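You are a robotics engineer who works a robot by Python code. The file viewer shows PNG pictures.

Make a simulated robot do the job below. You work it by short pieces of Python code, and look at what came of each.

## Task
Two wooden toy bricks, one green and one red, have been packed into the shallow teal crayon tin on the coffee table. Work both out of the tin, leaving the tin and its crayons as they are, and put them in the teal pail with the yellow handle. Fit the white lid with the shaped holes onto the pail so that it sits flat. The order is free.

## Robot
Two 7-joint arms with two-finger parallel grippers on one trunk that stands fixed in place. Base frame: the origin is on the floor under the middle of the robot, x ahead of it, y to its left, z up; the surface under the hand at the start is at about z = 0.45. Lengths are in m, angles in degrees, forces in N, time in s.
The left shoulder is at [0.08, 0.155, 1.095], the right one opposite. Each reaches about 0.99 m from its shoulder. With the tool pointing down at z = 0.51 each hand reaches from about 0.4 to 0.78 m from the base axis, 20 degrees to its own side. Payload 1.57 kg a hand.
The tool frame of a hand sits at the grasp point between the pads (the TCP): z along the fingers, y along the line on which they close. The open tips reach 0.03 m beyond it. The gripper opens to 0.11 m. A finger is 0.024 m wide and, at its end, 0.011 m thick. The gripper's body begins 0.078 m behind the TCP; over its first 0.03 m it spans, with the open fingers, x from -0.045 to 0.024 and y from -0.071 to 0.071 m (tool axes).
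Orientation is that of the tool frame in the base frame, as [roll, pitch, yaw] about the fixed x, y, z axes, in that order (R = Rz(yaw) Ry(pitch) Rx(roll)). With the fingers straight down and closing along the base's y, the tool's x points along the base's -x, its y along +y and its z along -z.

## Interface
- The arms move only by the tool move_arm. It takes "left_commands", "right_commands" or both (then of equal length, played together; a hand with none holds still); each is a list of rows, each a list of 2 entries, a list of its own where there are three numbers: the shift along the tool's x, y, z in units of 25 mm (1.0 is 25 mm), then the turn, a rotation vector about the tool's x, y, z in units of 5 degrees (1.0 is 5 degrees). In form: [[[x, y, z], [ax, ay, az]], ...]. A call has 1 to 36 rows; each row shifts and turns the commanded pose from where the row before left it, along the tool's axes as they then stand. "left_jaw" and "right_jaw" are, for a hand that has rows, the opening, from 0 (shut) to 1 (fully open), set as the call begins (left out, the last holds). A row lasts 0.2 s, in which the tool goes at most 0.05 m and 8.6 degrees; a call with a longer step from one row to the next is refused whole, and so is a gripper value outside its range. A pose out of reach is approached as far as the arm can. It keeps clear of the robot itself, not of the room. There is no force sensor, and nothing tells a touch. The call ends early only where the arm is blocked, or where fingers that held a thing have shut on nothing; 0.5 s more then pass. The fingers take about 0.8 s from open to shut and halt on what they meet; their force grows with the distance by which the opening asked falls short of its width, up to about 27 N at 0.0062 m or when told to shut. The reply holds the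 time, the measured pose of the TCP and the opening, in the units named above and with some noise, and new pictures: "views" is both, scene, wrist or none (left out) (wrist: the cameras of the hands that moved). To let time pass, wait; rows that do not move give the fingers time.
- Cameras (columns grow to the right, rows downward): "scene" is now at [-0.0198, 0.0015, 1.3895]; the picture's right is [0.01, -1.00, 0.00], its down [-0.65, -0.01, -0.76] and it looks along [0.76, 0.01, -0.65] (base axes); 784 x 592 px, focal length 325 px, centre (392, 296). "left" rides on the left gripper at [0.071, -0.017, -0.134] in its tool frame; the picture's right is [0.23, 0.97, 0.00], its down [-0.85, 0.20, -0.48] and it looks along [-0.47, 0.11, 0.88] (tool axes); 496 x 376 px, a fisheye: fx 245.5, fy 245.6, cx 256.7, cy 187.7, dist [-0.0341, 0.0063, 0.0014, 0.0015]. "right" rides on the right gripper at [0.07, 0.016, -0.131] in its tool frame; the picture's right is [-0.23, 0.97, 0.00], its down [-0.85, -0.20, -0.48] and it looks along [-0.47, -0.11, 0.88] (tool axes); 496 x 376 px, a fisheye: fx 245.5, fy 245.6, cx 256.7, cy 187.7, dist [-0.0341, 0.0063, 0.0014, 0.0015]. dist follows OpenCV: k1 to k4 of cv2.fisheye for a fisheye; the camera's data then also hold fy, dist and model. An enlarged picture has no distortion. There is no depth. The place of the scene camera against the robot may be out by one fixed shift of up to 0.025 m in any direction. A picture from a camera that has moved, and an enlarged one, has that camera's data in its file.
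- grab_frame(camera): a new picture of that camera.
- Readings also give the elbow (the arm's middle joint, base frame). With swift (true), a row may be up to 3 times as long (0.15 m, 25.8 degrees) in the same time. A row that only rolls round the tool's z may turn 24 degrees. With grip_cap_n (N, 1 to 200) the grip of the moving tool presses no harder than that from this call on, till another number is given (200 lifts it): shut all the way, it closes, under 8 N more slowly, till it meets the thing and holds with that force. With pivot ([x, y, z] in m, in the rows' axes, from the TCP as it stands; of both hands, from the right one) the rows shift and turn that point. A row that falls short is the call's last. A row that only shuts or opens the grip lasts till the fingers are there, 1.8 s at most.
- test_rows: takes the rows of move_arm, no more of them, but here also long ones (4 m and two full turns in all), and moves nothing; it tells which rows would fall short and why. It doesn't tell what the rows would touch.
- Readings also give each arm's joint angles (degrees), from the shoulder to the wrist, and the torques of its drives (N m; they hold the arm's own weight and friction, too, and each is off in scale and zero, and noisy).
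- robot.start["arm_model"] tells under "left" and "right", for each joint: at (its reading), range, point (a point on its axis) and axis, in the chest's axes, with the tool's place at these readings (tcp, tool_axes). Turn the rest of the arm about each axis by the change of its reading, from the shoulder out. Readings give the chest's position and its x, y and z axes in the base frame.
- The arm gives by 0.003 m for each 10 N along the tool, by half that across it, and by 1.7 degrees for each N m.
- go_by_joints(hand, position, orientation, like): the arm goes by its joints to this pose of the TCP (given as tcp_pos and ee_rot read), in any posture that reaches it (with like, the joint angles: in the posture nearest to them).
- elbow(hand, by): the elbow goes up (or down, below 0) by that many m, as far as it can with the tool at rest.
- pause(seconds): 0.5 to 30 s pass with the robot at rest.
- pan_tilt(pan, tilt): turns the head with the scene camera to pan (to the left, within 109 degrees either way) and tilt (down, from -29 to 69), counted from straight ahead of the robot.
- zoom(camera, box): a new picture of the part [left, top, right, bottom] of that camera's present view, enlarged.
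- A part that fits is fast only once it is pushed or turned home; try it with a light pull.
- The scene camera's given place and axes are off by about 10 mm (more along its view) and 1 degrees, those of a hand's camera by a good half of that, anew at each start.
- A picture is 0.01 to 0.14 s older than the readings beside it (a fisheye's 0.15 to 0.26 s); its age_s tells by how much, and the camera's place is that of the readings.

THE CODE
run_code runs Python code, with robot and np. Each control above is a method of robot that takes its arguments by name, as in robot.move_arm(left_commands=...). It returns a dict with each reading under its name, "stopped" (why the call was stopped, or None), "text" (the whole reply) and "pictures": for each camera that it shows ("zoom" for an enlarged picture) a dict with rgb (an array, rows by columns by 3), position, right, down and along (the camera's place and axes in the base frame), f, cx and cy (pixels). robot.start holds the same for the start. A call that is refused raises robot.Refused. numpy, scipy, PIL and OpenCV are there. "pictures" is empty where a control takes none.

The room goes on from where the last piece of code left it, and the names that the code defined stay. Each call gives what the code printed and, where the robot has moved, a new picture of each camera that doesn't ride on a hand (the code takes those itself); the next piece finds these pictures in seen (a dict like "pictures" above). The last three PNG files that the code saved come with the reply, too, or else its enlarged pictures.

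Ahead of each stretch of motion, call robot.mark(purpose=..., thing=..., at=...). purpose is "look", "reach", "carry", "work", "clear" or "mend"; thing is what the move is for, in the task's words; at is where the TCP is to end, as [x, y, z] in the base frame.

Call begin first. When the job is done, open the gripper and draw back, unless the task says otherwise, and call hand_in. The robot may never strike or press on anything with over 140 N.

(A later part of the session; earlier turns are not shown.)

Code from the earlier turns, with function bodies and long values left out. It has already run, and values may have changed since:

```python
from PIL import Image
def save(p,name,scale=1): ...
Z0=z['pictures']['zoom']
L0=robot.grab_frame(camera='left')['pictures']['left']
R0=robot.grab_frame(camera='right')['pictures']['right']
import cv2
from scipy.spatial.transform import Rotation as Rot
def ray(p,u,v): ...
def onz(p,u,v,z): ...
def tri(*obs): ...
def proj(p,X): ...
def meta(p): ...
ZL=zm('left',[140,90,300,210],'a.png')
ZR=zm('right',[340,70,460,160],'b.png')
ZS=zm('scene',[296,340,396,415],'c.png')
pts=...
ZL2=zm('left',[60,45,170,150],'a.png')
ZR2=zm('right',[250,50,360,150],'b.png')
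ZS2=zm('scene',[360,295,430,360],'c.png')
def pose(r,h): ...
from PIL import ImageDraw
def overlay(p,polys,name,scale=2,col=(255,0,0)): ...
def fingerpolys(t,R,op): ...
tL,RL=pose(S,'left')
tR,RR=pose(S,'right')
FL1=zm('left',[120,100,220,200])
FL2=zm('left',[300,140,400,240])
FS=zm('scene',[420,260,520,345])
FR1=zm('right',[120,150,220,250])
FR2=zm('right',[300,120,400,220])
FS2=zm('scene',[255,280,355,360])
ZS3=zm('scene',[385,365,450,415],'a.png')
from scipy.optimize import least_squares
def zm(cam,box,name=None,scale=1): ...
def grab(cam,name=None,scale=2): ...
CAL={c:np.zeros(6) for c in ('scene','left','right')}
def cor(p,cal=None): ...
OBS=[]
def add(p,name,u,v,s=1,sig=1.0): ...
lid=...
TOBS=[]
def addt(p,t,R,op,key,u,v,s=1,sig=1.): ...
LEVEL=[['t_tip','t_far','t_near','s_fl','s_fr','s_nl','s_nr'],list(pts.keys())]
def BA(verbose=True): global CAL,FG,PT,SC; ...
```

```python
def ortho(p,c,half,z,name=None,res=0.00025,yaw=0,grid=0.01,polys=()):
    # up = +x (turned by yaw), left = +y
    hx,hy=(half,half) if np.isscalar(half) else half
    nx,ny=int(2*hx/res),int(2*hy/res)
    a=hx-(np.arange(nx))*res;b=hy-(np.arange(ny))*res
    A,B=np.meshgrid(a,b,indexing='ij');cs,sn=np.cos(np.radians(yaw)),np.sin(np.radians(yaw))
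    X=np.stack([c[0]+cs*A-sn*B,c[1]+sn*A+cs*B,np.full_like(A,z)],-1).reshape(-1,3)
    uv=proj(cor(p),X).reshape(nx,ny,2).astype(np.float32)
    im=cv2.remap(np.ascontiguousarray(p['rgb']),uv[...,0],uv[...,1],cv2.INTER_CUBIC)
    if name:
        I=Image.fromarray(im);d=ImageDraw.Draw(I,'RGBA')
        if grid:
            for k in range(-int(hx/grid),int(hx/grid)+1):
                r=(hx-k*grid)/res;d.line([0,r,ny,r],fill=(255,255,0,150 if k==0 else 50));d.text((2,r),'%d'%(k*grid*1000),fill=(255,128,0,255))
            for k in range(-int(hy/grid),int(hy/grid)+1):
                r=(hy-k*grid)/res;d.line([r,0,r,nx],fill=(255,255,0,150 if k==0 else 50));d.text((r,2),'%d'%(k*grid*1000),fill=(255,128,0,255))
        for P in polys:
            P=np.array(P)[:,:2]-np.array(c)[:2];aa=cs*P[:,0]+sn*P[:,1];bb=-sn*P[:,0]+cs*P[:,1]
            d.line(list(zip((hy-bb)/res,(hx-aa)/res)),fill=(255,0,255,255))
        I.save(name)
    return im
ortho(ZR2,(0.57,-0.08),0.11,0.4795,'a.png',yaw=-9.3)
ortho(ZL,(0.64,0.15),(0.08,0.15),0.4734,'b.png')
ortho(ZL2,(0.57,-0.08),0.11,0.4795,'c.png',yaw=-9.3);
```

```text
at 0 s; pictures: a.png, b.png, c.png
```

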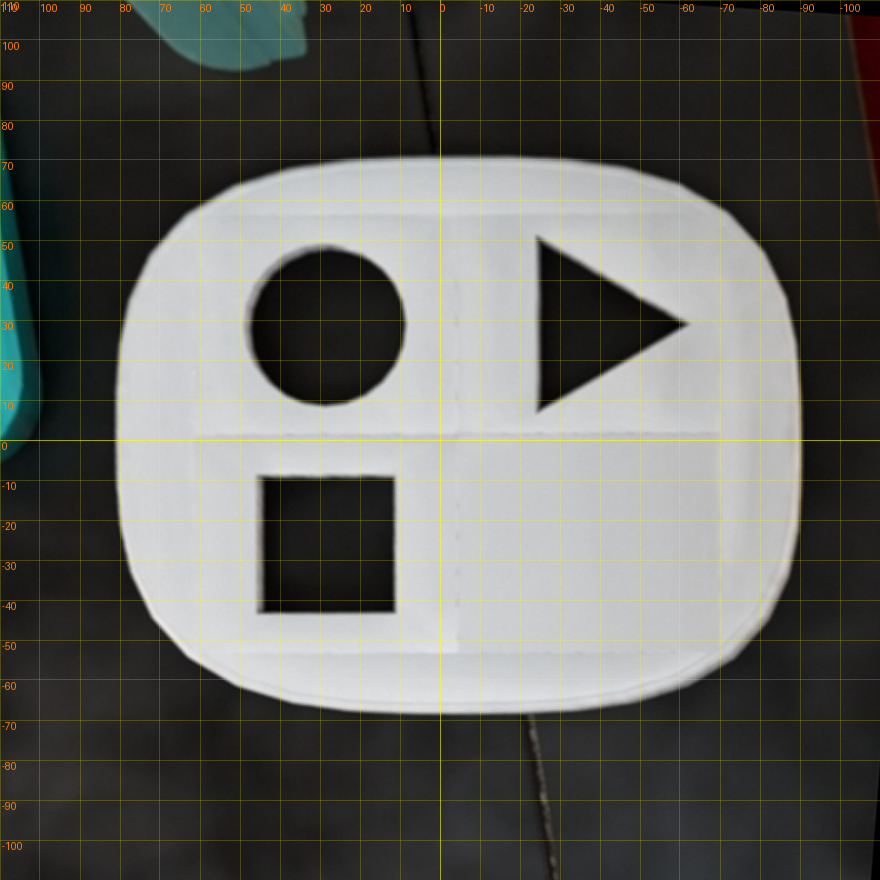

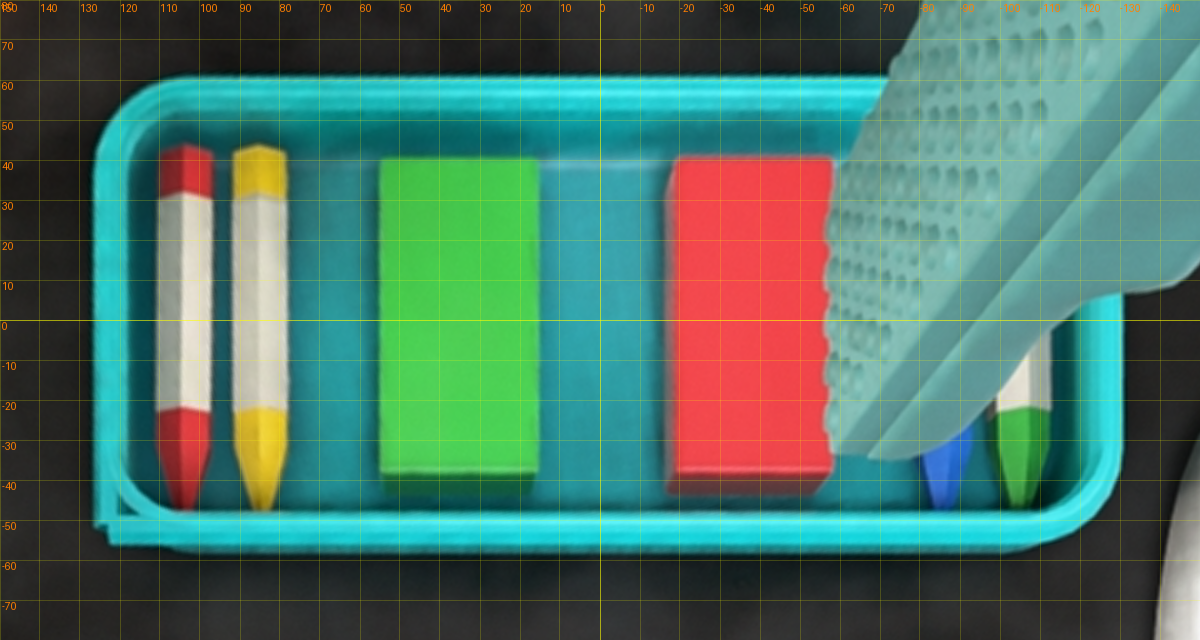

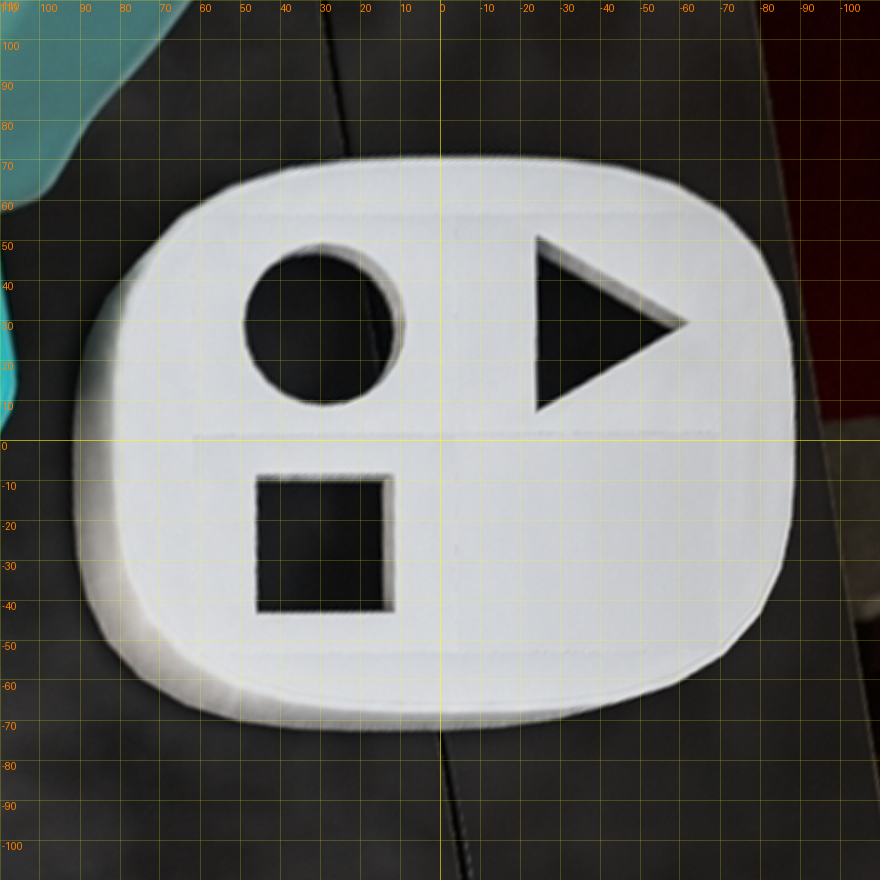

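```python
# rim height from the right camera's glimpse of the rim
rimS=[(149,237),(152,210),(165,182),(186,154),(205,132),(227,116),(256,107),(297,103),(340,109),(400,122),(450,138),(490,155),(519,171),(540,189),(551,212),(551,235),(542,265),(527,296),(510,322),(484,341),(450,354),(410,357),(360,352),(300,334),(245,315),(205,298),(175,277),(156,257)]
rimR=[(290,965),(297,915),(312,865),(335,815),(368,773)]
def sup(c,a,b,n,yaw,z,N=200):
    t=np.linspace(0,2*np.pi,N+1);x=a*np.sign(np.cos(t))*np.abs(np.cos(t))**(2/n);y=b*np.sign(np.sin(t))*np.abs(np.sin(t))**(2/n)
    cs,sn=np.cos(np.radians(yaw)),np.sin(np.radians(yaw))
    return np.stack([c[0]+cs*x-sn*y,c[1]+sn*x+cs*y,np.full_like(x,z)],1)
def supd(P,c,a,b,n,yaw):
    cs,sn=np.cos(np.radians(yaw)),np.sin(np.radians(yaw));Q=P[:,:2]-c[:2]
    x=cs*Q[:,0]+sn*Q[:,1];y=-sn*Q[:,0]+cs*Q[:,1]
    r=(np.abs(x/a)**n+np.abs(y/b)**n)**(1/n)
    return np.hypot(x,y)*(1-1/r)
for z in (0.54,0.55,0.56,0.57,0.58,0.59):
    P=np.array([onz(cor(ZS2),*u,z) for u in rimS])
    s=least_squares(lambda x:supd(P,x[:2],*x[2:])*1000,[*P.mean(0)[:2],.064,.08,3,-25])
    Q=np.array([onz(cor(FR2),u/2,v/2,z) for u,v in rimR+[(835,713),(880,748),(918,782)]])
    print(z,s.x,np.std(s.fun),supd(Q,s.x[:2],*s.x[2:])*1000)
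ortho(ZS2,(0.76,0.0),0.12,0.57,'a.png');
```

```text
0.54 [  0.84     0.0083   0.0634   0.0795   2.8779 -22.251 ] 0.3789066961639026 [-4.7812 -3.6682 -2.5109 -1.9943 -1.6186 11.6494  8.4359  8.4716]
0.55 [  0.83     0.0081   0.0626   0.0785   2.8779 -22.251 ] 0.37444790679970813 [-1.9054 -1.3672 -0.4141 -0.3802 -1.0309  6.9823  3.3276  3.0643]
0.56 [  0.82     0.008    0.0619   0.0776   2.8779 -22.251 ] 0.36998911743779783 [ 1.0354  1.007   1.7015  1.3968 -0.0936  2.3877 -1.7539 -2.3508]
0.57 [  0.81     0.0078   0.0611   0.0767   2.8779 -22.251 ] 0.36553032807573943 [ 4.0363  3.461   3.8287  3.3007  1.1552 -2.1194 -6.8011 -7.7754]
0.58 [  0.8      0.0077   0.0604   0.0757   2.8779 -22.251 ] 0.3610715387136332 [  7.0925   5.9991   5.9888   5.3      2.6698  -6.5209 -11.8034 -13.2119]
0.59 [  0.7901   0.0076   0.0597   0.0748   2.8779 -22.251 ] 0.35661274935046244 [ 10.1992   8.6231   8.2033   7.3679   4.4024 -10.795  -16.7454 -18.6635]
at 0 s; pictures: a.png
```

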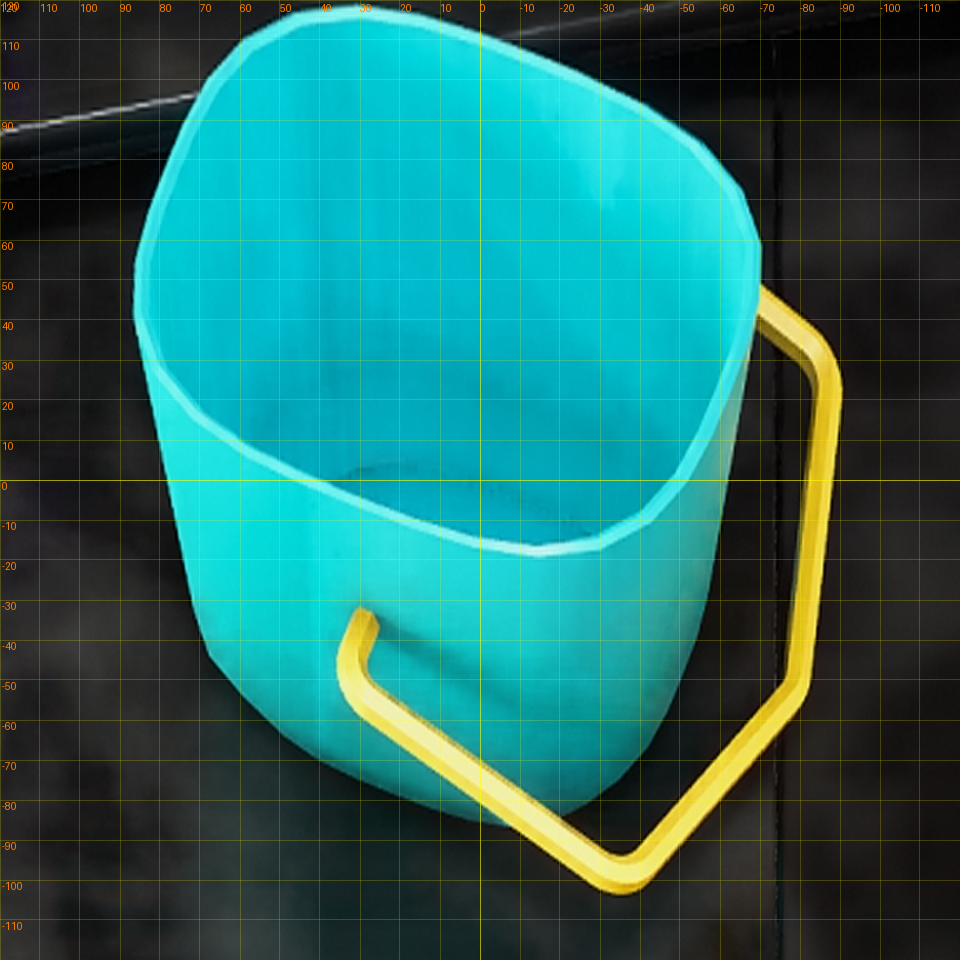

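```python
RD=np.diag([-1.,1,-1])
def ori(yaw,tilt,roll=0): return (Rot.from_euler('z',yaw,degrees=True)*Rot.from_euler('x',roll,degrees=True)*Rot.from_euler('y',-tilt,degrees=True)).as_matrix()@RD
CMD={'left':(tL.copy(),RL.copy()),'right':(tR.copy(),RR.copy())}
def rows_from(p0,poses):
    t,R=p0;rows=[]
    for t2,R2 in poses:
        rows.append([list(map(float,R.T@(t2-t)/0.025)),list(map(float,np.degrees(Rot.from_matrix(R.T@R2).as_rotvec())/5))]);t,R=t2,R2
    return rows
def test(h,poses):
    return robot.test_rows(**{h+'_commands':rows_from(CMD[h],[(np.array(t,float),R) for t,R in poses])})['text']
for tilt in (20,25,30):
  for ztip in (0.465,0.48,0.495):
    R=ori(-22,tilt);tip=np.array([0.822,0.008,ztip]);t=tip-0.03*R[:,2]
    print(tilt,ztip,test('left',[(t+[-.02,0,.12],R),(t,R)]))
```

```text
20 0.465 left hand would fall short: row 2 (row 2: the arm is stretched; short by 0.028 m and 0.0 degrees; no clear posture reaches the last pose from here)
20 0.48 left hand would fall short: row 2 (row 2: the arm is stretched; short by 0.016 m and 0.0 degrees; no clear posture reaches the last pose from here)
20 0.495 left hand would fall short: row 2 (row 2: the arm is stretched; short by 0.006 m and 0.0 degrees; no clear posture reaches the last pose from here)
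25 0.465 left hand would fall short: row 2 (row 2: joint 2 at its end (1 is at the shoulder); short by 0.006 m and 0.0 degrees; no clear posture reaches the last pose from here)
25 0.48 every row is in reach
25 0.495 every row is in reach
30 0.465 every row is in reach
30 0.48 every row is in reach
30 0.495 every row is in reach
at 0 s; pictures: scene
```

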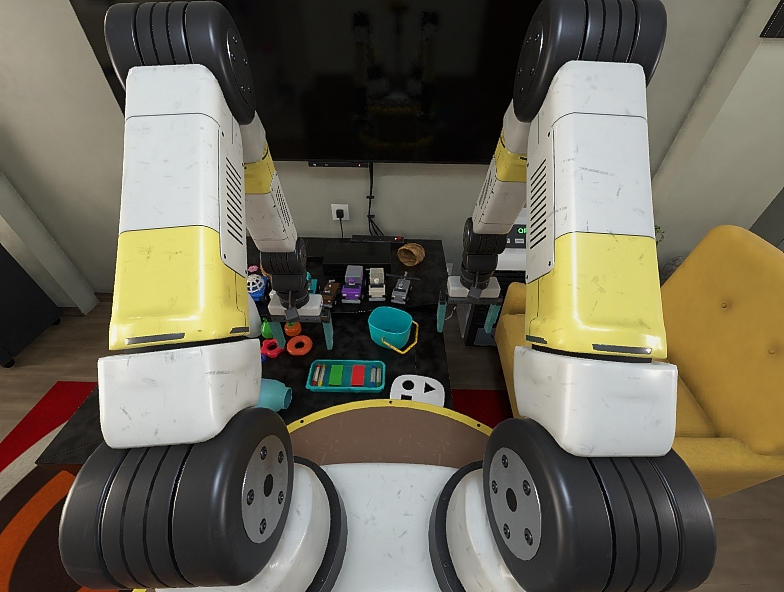

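```python
from scipy.spatial.transform import Slerp
def path(p0,wps,step=0.04,ang=7,blend=0.04,nmin=3,ease=(True,True)):
    # polyline with rounded corners, eased in time
    P=[np.array(p0[0],float)]+[np.array(w[0],float) for w in wps];Rs=[p0[1]]+[w[1] for w in wps]
    sl=Slerp(np.arange(len(P)),Rot.from_matrix(np.array(Rs)))
    Q=[np.append(p,i) for i,p in enumerate(P)];pts=[Q[0]]
    for i in range(1,len(P)):
        if i<len(P)-1:
            bl=blend if np.isscalar(blend) else blend[i-1]
            l1=np.linalg.norm(P[i]-P[i-1]);l2=np.linalg.norm(P[i+1]-P[i])
            a=Q[i]+(Q[i-1]-Q[i])*min(bl/l1,.5 if i>1 else .95);b=Q[i]+(Q[i+1]-Q[i])*min(bl/l2,.5 if i<len(P)-2 else .95)
            s=pts[-1];pts+=[s+(a-s)*u for u in np.linspace(0,1,30)[1:]]
            pts+=[(1-u)**2*a+2*u*(1-u)*Q[i]+u*u*b for u in np.linspace(0,1,30)[1:]]
        else:
            s=pts[-1];pts+=[s+(Q[i]-s)*u for u in np.linspace(0,1,30)[1:]]
    pts=np.array(pts);pts[:,3]=np.clip(pts[:,3],0,len(P)-1);rr=sl(pts[:,3])
    d=np.maximum(np.linalg.norm(np.diff(pts[:,:3],axis=0),axis=1)/step,np.degrees((rr[:-1].inv()*rr[1:]).magnitude())/ang)+1e-9
    c=np.concatenate([[0],np.cumsum(d)])
    for n in range(nmin,80):
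        k=np.arange(n)+.5;w=np.ones(n)
        if ease[0]: w=np.minimum(w,k/2)
        if ease[1]: w=np.minimum(w,(n-k)/2.5)
        if w.sum()>=c[-1]: break
    s=np.cumsum(w)/w.sum()*c[-1]
    out=np.stack([np.interp(s,c,pts[:,j]) for j in range(4)],1)
    return [(o[:3],sl(o[3]).as_matrix()) for o in out]
def run(left=None,right=None,check=True,**kw):
    global LAST
    d={h:list(p) for h,p in (('left',left),('right',right)) if p}
    n=max(len(p) for p in d.values())
    for h in d: d[h]+=[d[h][-1]]*(n-len(d[h]))
    cm={h+'_commands':rows_from(CMD[h],p) for h,p in d.items()}
    if check:
        tx=robot.test_rows(**cm)['text']
        if 'fall short' in tx: raise Exception(tx)
    r=robot.move_arm(**cm,**kw);LAST=r
    print('rows',n,'t',r['t'],'stopped',r['stopped'])
    for h in d:
        CMD[h]=d[h][-1];t,R=pose(r,h)
        print(h,'tcp',t,'err mm',(t-CMD[h][0])*1000,'rot err',np.degrees(Rot.from_matrix(R@CMD[h][1].T).as_rotvec()),'open',r[h+'_opening'],'\n  q',r[h+'_joint angles'],'tau',r[h+'_joint torques'])
    return r
def tipP(tip,R): return (np.array(tip,float)-0.03*R[:,2],R)
G=np.mean([PT[k] for k in ('g_fl','g_fr','g_nl','g_nr')],0);print(G)
RB=ori(0.3,28)
pre=tipP([G[0],G[1],0.505],RB)
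pp=path(CMD['left'],[(pre[0]+[0,0,.07],RB),pre],blend=0.06)
print(test('left',pp+[tipP([G[0],G[1],0.46],RB)]))
robot.mark(purpose='reach',thing='green brick',at=list(map(float,tipP([G[0],G[1],0.462],RB)[0])))
r=run(left=pp,left_jaw=0.052/0.11)
L1=grab('left','a.png')
ZL3=zm('left',[150,60,370,280],'b.png',2)
```

```text
[0.6408 0.1858 0.4734]
every row is in reach
rows 10 t 2.5 stopped None
left tcp [0.6259 0.1871 0.5333] err mm [-0.8002  1.3692  1.8116] rot err [-0.1781  0.1988  0.1064] open 0.0522 
  q [3.7, 84.0, -8.9, 95.6, -3.9, -28.4, -0.3] tau [-4.83, -23.14, 0.94, -1.26, -0.08, -0.71, 0.25]
at 3 s; pictures: scene, a.png, b.png
```

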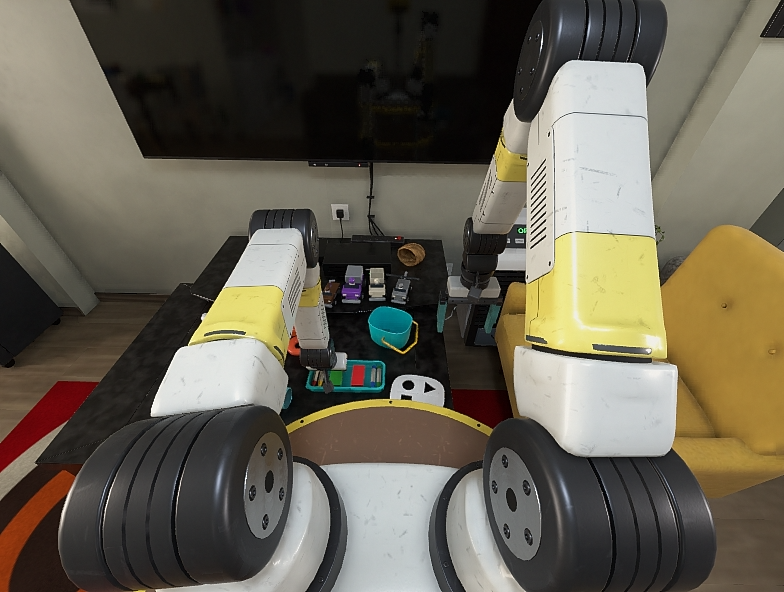

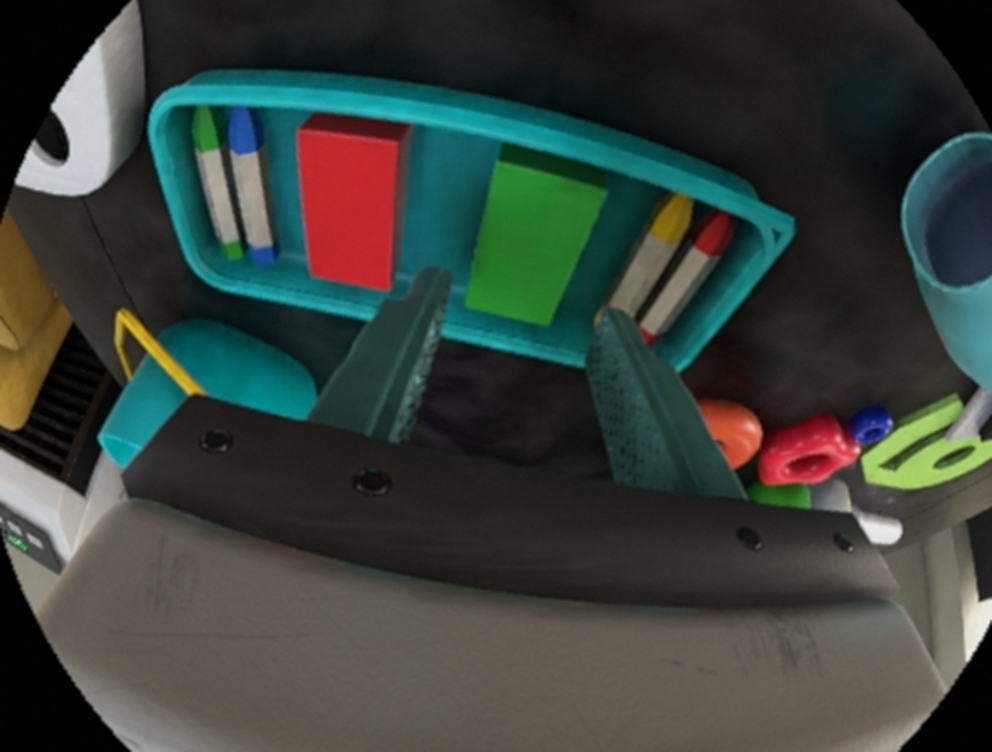

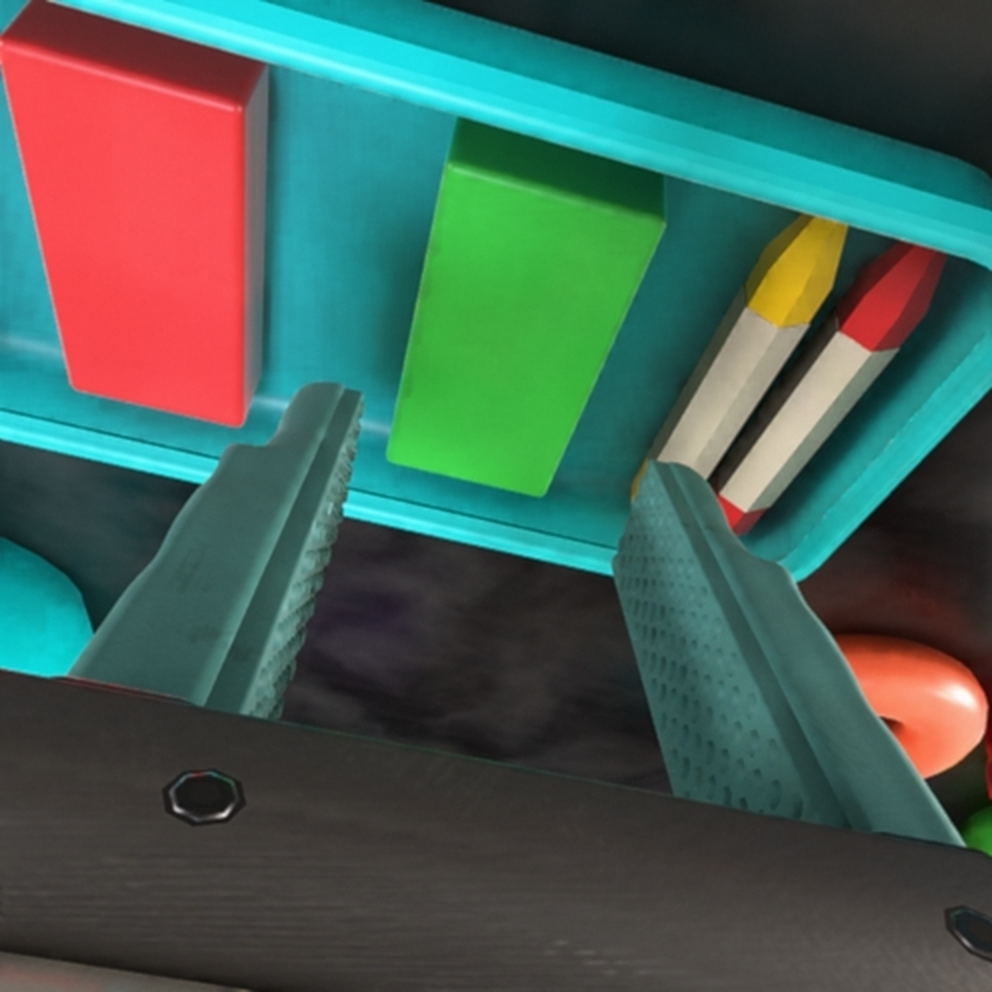

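```python
t1,R1=pose(r,'left')
o={'g_nr':(446,163),'g_nl':(666,222),'g_fl':(545,498),'g_fr':(386,461),'r_nr':(0,40),'r_nl':(245,107),'r_fl':(245,429),'r_fr':(72,389)}
for k,uv in o.items():
    print(k,proj(cor(ZL3),PT[k])[0]*2,uv); add(ZL3,k,*uv,2,1.5)
addt(ZL3,t1,R1,.0522,(1,-1),361,391,2,1.2);addt(ZL3,t1,R1,.0522,(1,1),651,459,2,1.2);addt(ZL3,t1,R1,.0522,(-1,1),612,566,2,1.2)
addt(ZL3,t1,R1,.0522,'sc2',203,797,2,2)
BA()
def foot(tip,R,op):
    return [np.array(tip)+np.array([[.012,s*op/2,0],[.012,s*(op/2+.011),0],[-.012,s*(op/2+.011),0],[-.012,s*op/2,0],[.012,s*op/2,0]])@R.T for s in (1,-1)]
ortho(ZL3,(0.64,0.17),(0.07,0.11),0.473,'a.png',polys=foot(t1+.03*R1[:,2],R1,.0522));
```

```text
g_nr [458.7483 161.2435] (446, 163)
g_nl [680.1318 222.0946] (666, 222)
g_fl [555.4056 496.7526] (545, 498)
g_fr [397.002 461.033] (386, 461)
r_nr [ 5.8971 38.1828] (0, 40)
r_nl [256.1669 106.9901] (245, 107)
r_fl [255.2408 427.8376] (245, 429)
r_fr [ 81.7491 388.8939] (72, 389)
cost 58.38133428606202 204
scene [-0.1561  0.363  -0.7686] [ 0.0013 -0.0078  0.0081] sd [0.1366 0.1128 0.042 ] [0.0018 0.0026 0.001 ]
left [-0.5119 -0.1861 -0.384 ] [-0.004   0.0035  0.0085] sd [0.1503 0.0773 0.0872] [0.0003 0.0008 0.0011]
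right [ 0.0282 -0.4216 -0.2848] [ 0.0022 -0.0015 -0.0174] sd [0.1693 0.1062 0.1078] [0.0004 0.0009 0.0012]
[0.0117 0.0003 0.0298] [[ 0.0238  0.0459 -0.0869]
 [ 0.0243  0.0253 -0.0875]
 [ 0.023  -0.0251 -0.0863]
 [ 0.0229 -0.0453 -0.0861]]
g_fl [0.6798 0.204  0.4741] [0.0015 0.0006 0.0014]
g_fr [0.68   0.1646 0.4742] [0.0014 0.0006 0.0014]
g_nl [0.6017 0.2035 0.4741] [0.0011 0.0005 0.0014]
g_nr [0.6017 0.1645 0.4742] [0.0011 0.0005 0.0014]
r_fl [0.6802 0.1308 0.4741] [0.0014 0.0006 0.0013]
r_fr [0.6804 0.0908 0.4741] [0.0014 0.0006 0.0013]
r_nl [0.6016 0.1307 0.4741] [0.0011 0.0005 0.0014]
r_nr [0.6018 0.0914 0.4739] [0.0011 0.0006 0.0014]
s_fl [ 0.5681 -0.0339  0.481 ] [0.0011 0.0004 0.0015]
s_fr [ 0.5623 -0.0679  0.4812] [0.0011 0.0005 0.0015]
s_nl [ 0.5341 -0.0285  0.4814] [0.001  0.0005 0.0015]
s_nr [ 0.5287 -0.0626  0.4814] [0.0011 0.0005 0.0015]
seam [ 0.4339 -0.0868  0.4526] [0.0012 0.0018 0.0034]
t_far [ 0.6158 -0.1126  0.4815] [0.0012 0.0005 0.0015]
t_near [ 0.5719 -0.1053  0.4816] [0.0011 0.0005 0.0015]
t_tip [ 0.5878 -0.1468  0.4817] [0.0012 0.0005 0.0015]
big ('right', 'r_nr', array([1.8864, 2.9349]), 1.5)
big ('left', (1, 1), array([-4.1683, -0.8697]), 2)
big ('left', 'sc2', array([-5.5611, -0.352 ]), 1.5)
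big ('left', (1, -1), array([ 6.9368, -0.5123]), 1.2)
big ('left', (1, 1), array([ 4.9246, -1.2263]), 1.2)
big ('left', (-1, 1), array([4.7679, 0.4054]), 1.2)
big ('left', 'sc2', array([7.9422, 0.4474]), 2)
at 3 s; pictures: a.png
```

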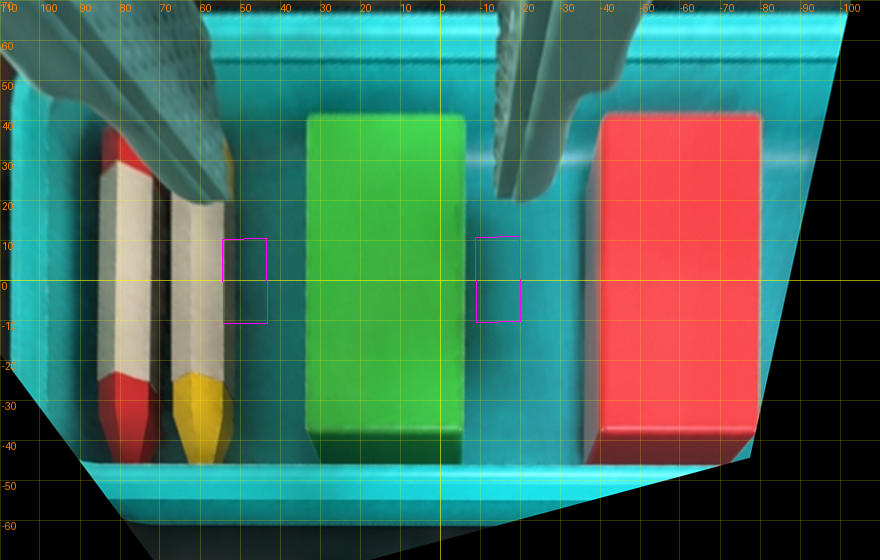

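```python
g=robot.grab_frame(camera='left');print([k for k in g])
def camR(p):
    U,_,Vt=np.linalg.svd(np.stack([p['right'],p['down'],p['along']],1));return U@Vt
MNT={'left':(RL.T@(L0['position']-tL),RL.T@camR(L0)),'right':(RR.T@(R0['position']-tR),RR.T@camR(R0))}
print(MNT)
def toolpose(p):
    m,M=MNT[p['cam']];R=camR(p)@M.T;return p['position']-R@m,R
for p in (L1,ZL3,grab('left'),grab('left')):
    t,R=toolpose(p);print(t,(t-CMD['left'][0])*1000,np.degrees(Rot.from_matrix(R@CMD['left'][1].T).as_rotvec()))
t1,R1=toolpose(ZL3)
TOBS[:]=[(o[0],t1,R1)+o[3:] if o[0] is ZL3 else o for o in TOBS]
BA()
ortho(ZL3,(0.64,0.17),(0.07,0.11),0.473,'a.png',polys=foot(t1+.03*R1[:,2],R1,.0522));
```

```text
['stopped', 'text', 'taken', 'pictures']
{'left': (array([ 0.0709, -0.0137, -0.1331]), array([[ 0.2271, -0.855 , -0.4663],
       [ 0.9739,  0.2002,  0.1074],
       [ 0.0016, -0.4785,  0.8781]])), 'right': (array([ 0.0693,  0.0161, -0.1295]), array([[-0.2272, -0.8556, -0.4651],
       [ 0.9739, -0.1992, -0.1092],
       [ 0.0008, -0.4778,  0.8785]]))}
[0.6272 0.1847 0.5332] [ 0.4615 -1.0674  1.7318] [-0.1546  0.157   0.1542]
[0.6272 0.1847 0.5332] [ 0.4615 -1.0674  1.7318] [-0.1546  0.157   0.1542]
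[0.6272 0.1847 0.5332] [ 0.4615 -1.0674  1.7318] [-0.1546  0.157   0.1542]
[0.6272 0.1847 0.5332] [ 0.4615 -1.0674  1.7318] [-0.1546  0.157   0.1542]
cost 25.073655978053498 204
scene [-0.1674  0.5405 -0.7795] [-0.0016 -0.008   0.0081] sd [0.1332 0.1033 0.042 ] [0.0016 0.0025 0.0009]
left [-0.5226 -0.1559 -0.3435] [-0.0047  0.0035  0.0082] sd [0.1488 0.0758 0.0862] [0.0003 0.0008 0.0011]
right [-0.0029 -0.529  -0.2814] [ 0.0026 -0.0016 -0.018 ] sd [0.1665 0.1021 0.1077] [0.0004 0.0009 0.0011]
[0.0117 0.0006 0.0299] [[ 0.0232  0.0465 -0.0865]
 [ 0.0235  0.0258 -0.0869]
 [ 0.0235 -0.0244 -0.0868]
 [ 0.0236 -0.045  -0.087 ]]
g_fl [0.68   0.2034 0.4742] [0.0014 0.0006 0.0014]
g_fr [0.6801 0.164  0.4742] [0.0014 0.0006 0.0013]
g_nl [0.6017 0.203  0.4742] [0.0011 0.0005 0.0014]
g_nr [0.6017 0.164  0.4742] [0.0011 0.0004 0.0014]
r_fl [0.6803 0.1302 0.4741] [0.0014 0.0006 0.0013]
r_fr [0.6804 0.0902 0.4742] [0.0014 0.0006 0.0013]
r_nl [0.6017 0.1301 0.4742] [0.0011 0.0004 0.0014]
r_nr [0.6017 0.0909 0.474 ] [0.001  0.0006 0.0013]
s_fl [ 0.568  -0.0343  0.4811] [0.0011 0.0004 0.0015]
s_fr [ 0.5623 -0.0682  0.4812] [0.0011 0.0004 0.0015]
s_nl [ 0.5341 -0.0288  0.4814] [0.001  0.0005 0.0015]
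s_nr [ 0.5287 -0.063   0.4814] [0.001  0.0005 0.0015]
seam [ 0.4338 -0.0871  0.4526] [0.0012 0.0018 0.0034]
t_far [ 0.6157 -0.1131  0.4815] [0.0012 0.0005 0.0015]
t_near [ 0.5718 -0.1057  0.4816] [0.0011 0.0005 0.0015]
t_tip [ 0.5877 -0.1472  0.4816] [0.0011 0.0005 0.0015]
big ('right', 'r_nr', array([1.8226, 2.8844]), 1.5)
at 3 s; pictures: a.png
```

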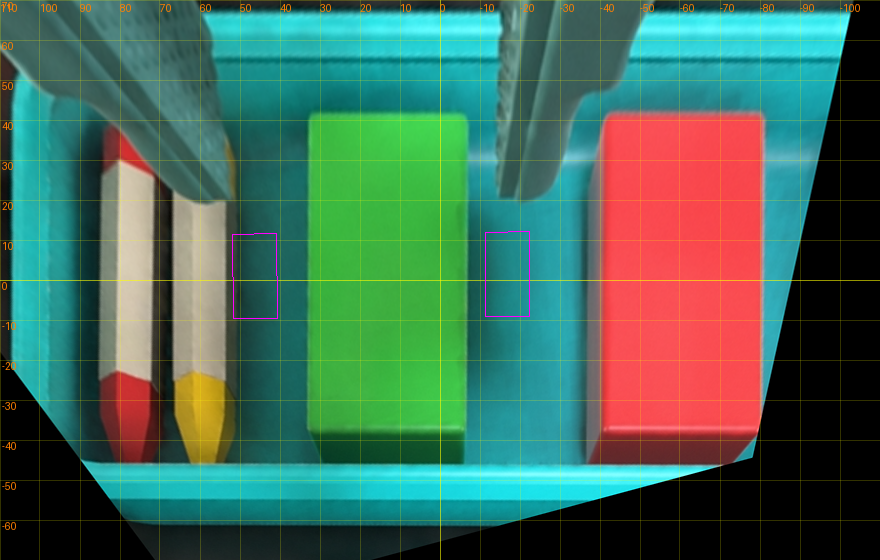

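```python
c=CMD['left'][0]
gp=(c+[0,-0.0016,-0.0435],RB)
robot.mark(purpose='reach',thing='green brick',at=list(map(float,gp[0])))
r=run(left=path(CMD['left'],[gp],step=0.018))
r=run(left=[gp],left_jaw=0.0,grip_cap_n=18)
L2=grab('left','a.png');print(toolpose(L2)[0])
ZL4=zm('left',[150,60,370,280],'b.png',2)
```

```text
rows 5 t 4.0 stopped None
left tcp [0.6253 0.1853 0.4878] err mm [-1.4002  1.1692 -0.1884] rot err [-0.178   0.1989  0.0064] open 0.0522 
  q [4.4, 90.5, -8.9, 88.6, -3.6, -27.9, -0.3] tau [-4.15, -23.24, 1.04, -1.64, -0.16, -0.64, 0.23]
rows 1 t 6.2 stopped None
left tcp [0.6238 0.1846 0.4889] err mm [-2.9002  0.4692  0.9116] rot err [-0.0872 -0.2005 -0.0471] open 0.0392 
  q [4.4, 90.6, -8.9, 88.9, -3.6, -28.7, -0.3] tau [-4.25, -22.24, 1.18, -2.14, -0.08, -0.33, 0.23]
[0.6248 0.1828 0.489 ]
at 6 s; pictures: scene, a.png, b.png
```

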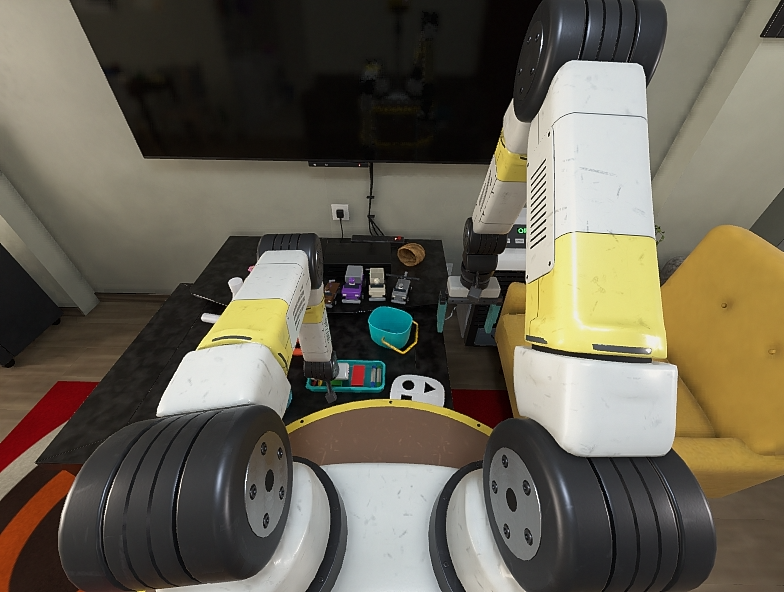

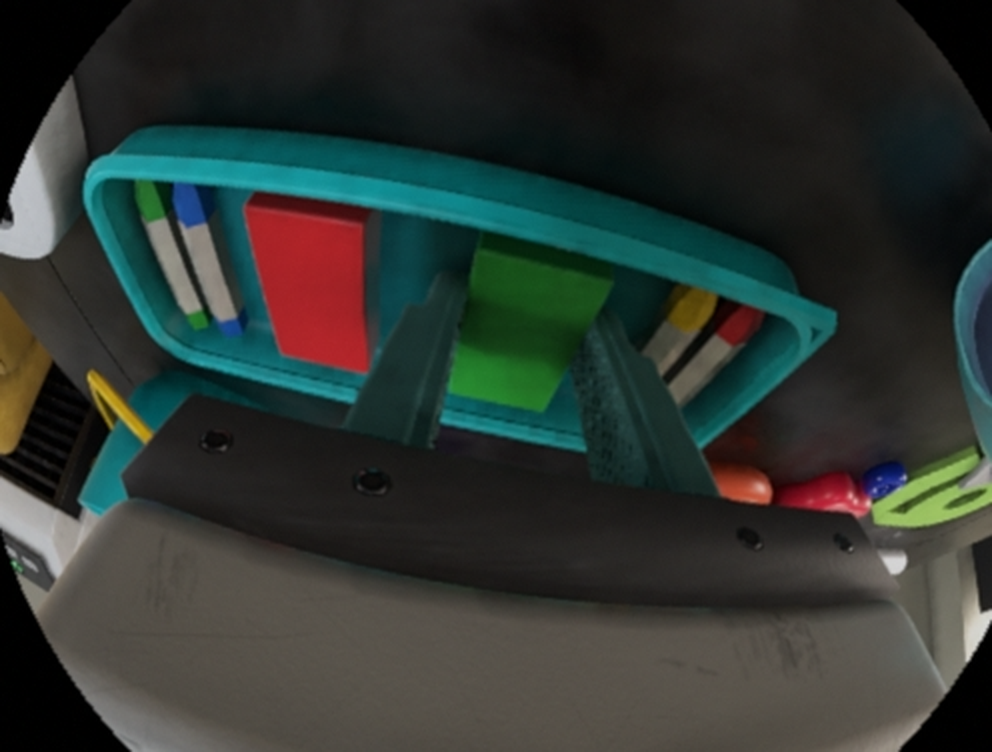

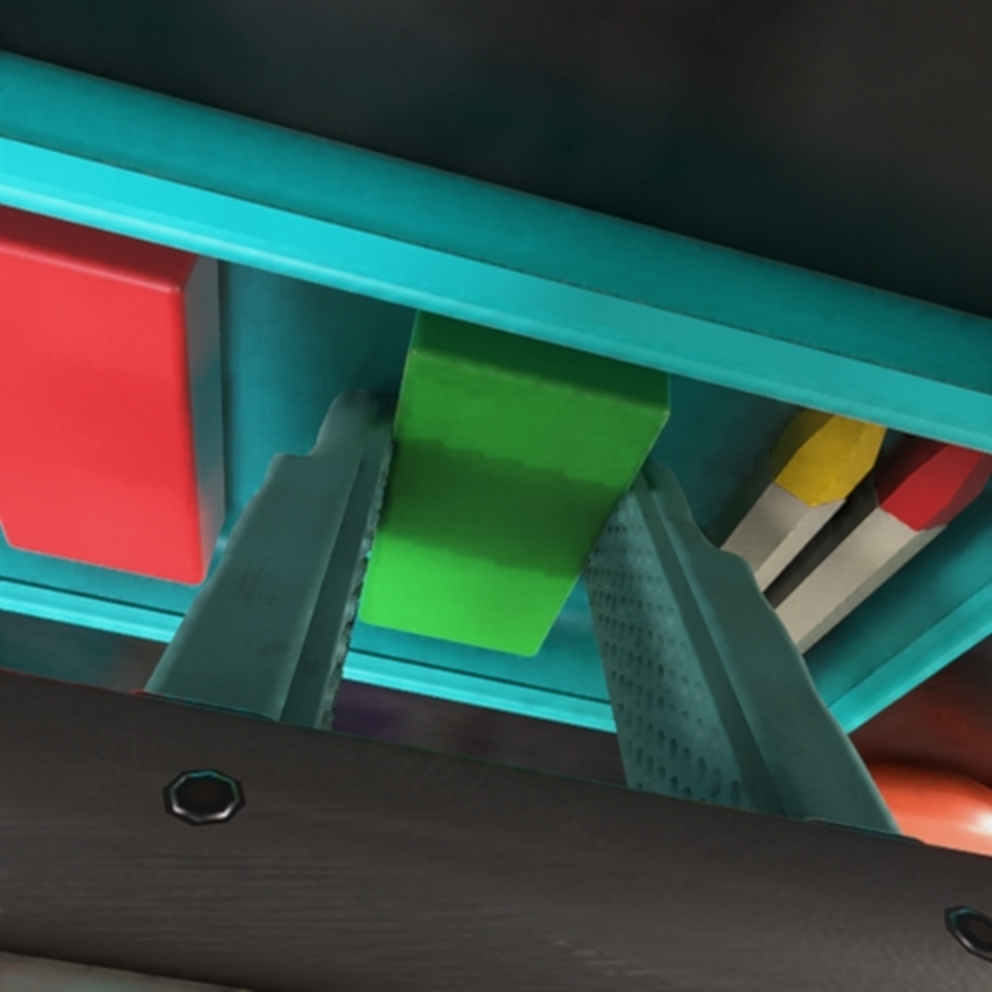

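```python
RP=ori(-22,25)
ab=tipP([0.822,0.007,0.595],RP)
up=(CMD['left'][0]+[0,0,0.15],RB)
pp=path(CMD['left'],[(CMD['left'][0]+[0,0,0.05],RB),up,(ab[0]+[-.01,.01,.018],RP),ab],blend=[0.01,0.05,0.02],step=0.035)
print(test('left',pp+[tipP([.826,.005,.478],RP)]))
robot.mark(purpose='carry',thing='green brick',at=list(map(float,tipP([.826,.005,.478],RP)[0])))
r=run(left=pp)
L3=grab('left','a.png');print(toolpose(L3)[0])
ZL5=zm('left',[110,20,410,320],'b.png',2)
ZS4=zm('scene',[296,280,446,400],'c.png')
```

```text
every row is in reach
rows 14 t 9.5 stopped None
left tcp [0.8092 0.0131 0.622 ] err mm [-1.0447  1.3505 -0.1892] rot err [ 0.1217  0.0584 -0.2578] open 0.0392 
  q [-4.7, 86.2, 1.7, 57.0, -11.5, 13.8, -9.1] tau [-5.1, -28.24, 2.33, -6.27, -0.11, -0.7, 0.32]
[0.8093 0.0108 0.6234]
at 9 s; pictures: scene, a.png, b.png, c.png
```

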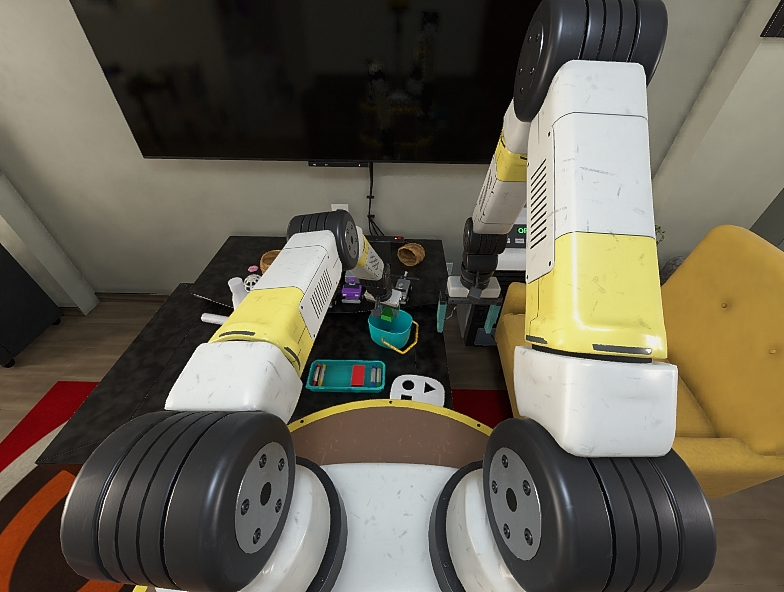

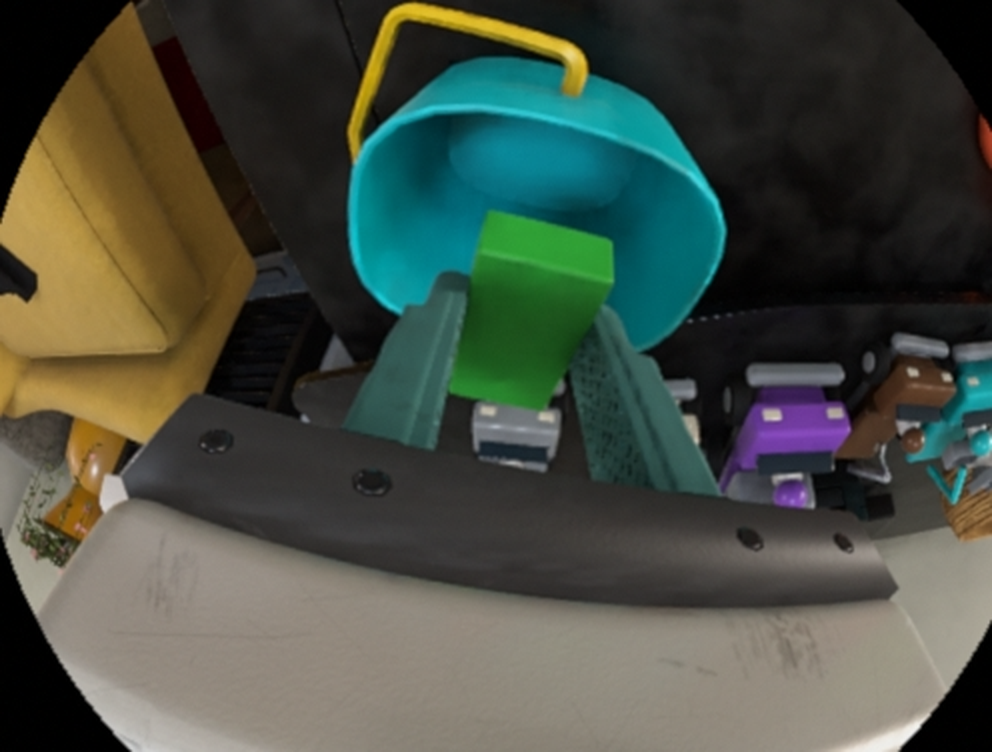

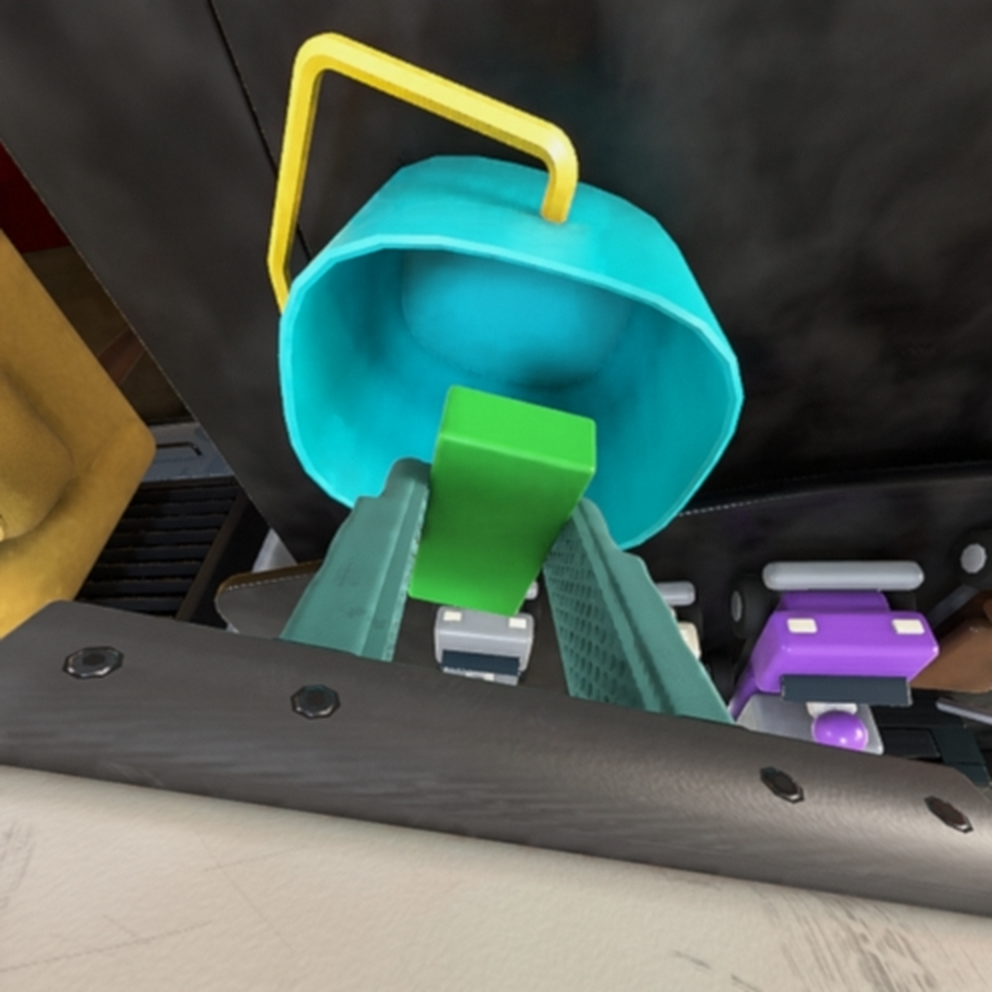

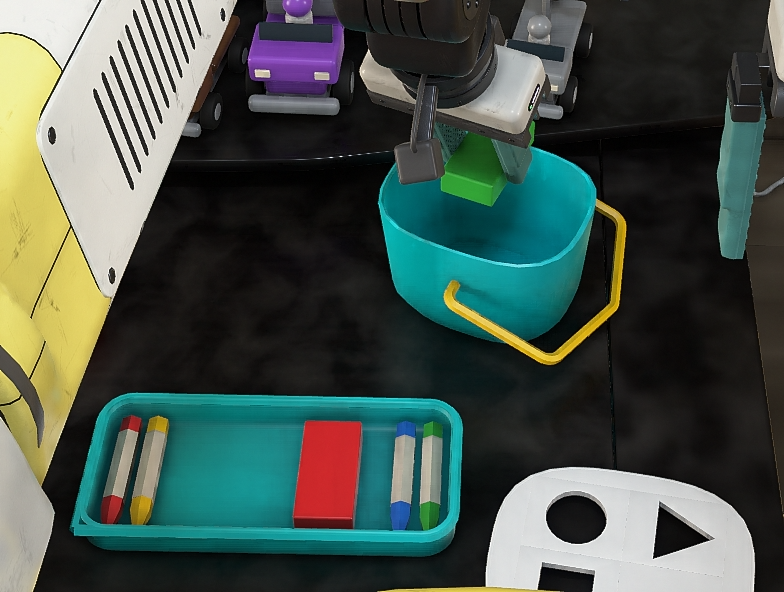

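```python
rimL=[(350,508),(318,483),(295,451),(283,400),(279,350),(281,318),(294,280),(328,249),(375,235),(430,236),(500,247),(560,264),(620,282),(670,300),(710,324),(736,358),(744,397),(738,425),(715,468),(685,509),(655,535),(625,549)]
def rimres(x):
    P=np.array([onz(cor(ZS2),*u,x[6]) for u in rimS]+[onz(cor(ZL5),u/2-.25,v/2-.25,x[6]) for u,v in rimL])
    return supd(P,x[:2],*x[2:6])*1000
s=least_squares(rimres,[.822,.008,.062,.078,3,-22,.557]);print(s.x,np.std(s.fun));PAIL=s.x
for z in (.55,.555,.56,.565):
    P=np.array([onz(cor(ZL5),u/2-.25,v/2-.25,z) for u,v in rimL])
    s=least_squares(lambda x:supd(P,x[:2],*x[2:])*1000,PAIL[:6]);print('L',z,s.x,np.std(s.fun))
    P=np.array([onz(cor(ZS2),*u,z) for u in rimS])
    s=least_squares(lambda x:supd(P,x[:2],*x[2:])*1000,PAIL[:6]);print('S',z,s.x,np.std(s.fun))
flL=[(403,265),(402,305),(415,343),(450,366),(500,383),(560,390),(595,378),(622,345),(635,310)];flS=[(275,316),(310,310),(350,315),(400,327),(445,344)]
def fr(x):
    P=np.array([onz(cor(ZS2),*u,x[2]) for u in flS]+[onz(cor(ZL5),u/2,v/2,x[2]) for u,v in flL])
    return supd(P,PAIL[:2],x[0],x[1],PAIL[4],PAIL[5])*1000
for z in (.453,.457,.462):
    s=least_squares(lambda x:fr([*x,z]),[.05,.065]);print('floor',z,s.x,np.std(s.fun))
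overlay(cor(ZL5),[sup(PAIL[:2],*PAIL[2:6],PAIL[6]),sup(PAIL[:2],.053,.067,*PAIL[4:6],.451)],'a.png')
```

```text
[  0.8248   0.0056   0.0623   0.0779   2.9035 -21.9466   0.5559] 0.352560192047075
L 0.55 [  0.8293   0.0045   0.0643   0.0807   2.9447 -21.6248] 0.32466972336295663
S 0.55 [  0.8307   0.0057   0.0628   0.0784   2.8795 -22.1353] 0.36041900020358153
L 0.555 [  0.8254   0.0055   0.0623   0.0782   2.9447 -21.6248] 0.31466871023462717
S 0.555 [  0.8257   0.0056   0.0625   0.078    2.8795 -22.1353] 0.3582744546618958
L 0.56 [  0.8214   0.0065   0.0603   0.0757   2.9447 -21.6248] 0.3046676971874133
S 0.56 [  0.8207   0.0056   0.0621   0.0775   2.8795 -22.1353] 0.35612990913739884
L 0.565 [  0.8174   0.0075   0.0584   0.0732   2.9447 -21.6248] 0.2946666840901878
S 0.565 [  0.8157   0.0056   0.0617   0.077    2.8795 -22.1353] 0.35398536357520277
floor 0.453 [0.0461 0.0554] 1.1824500623974312
floor 0.457 [0.0429 0.0543] 1.504558541645738
floor 0.462 [0.0388 0.0529] 2.037966423956621
at 9 s; pictures: a.png
```

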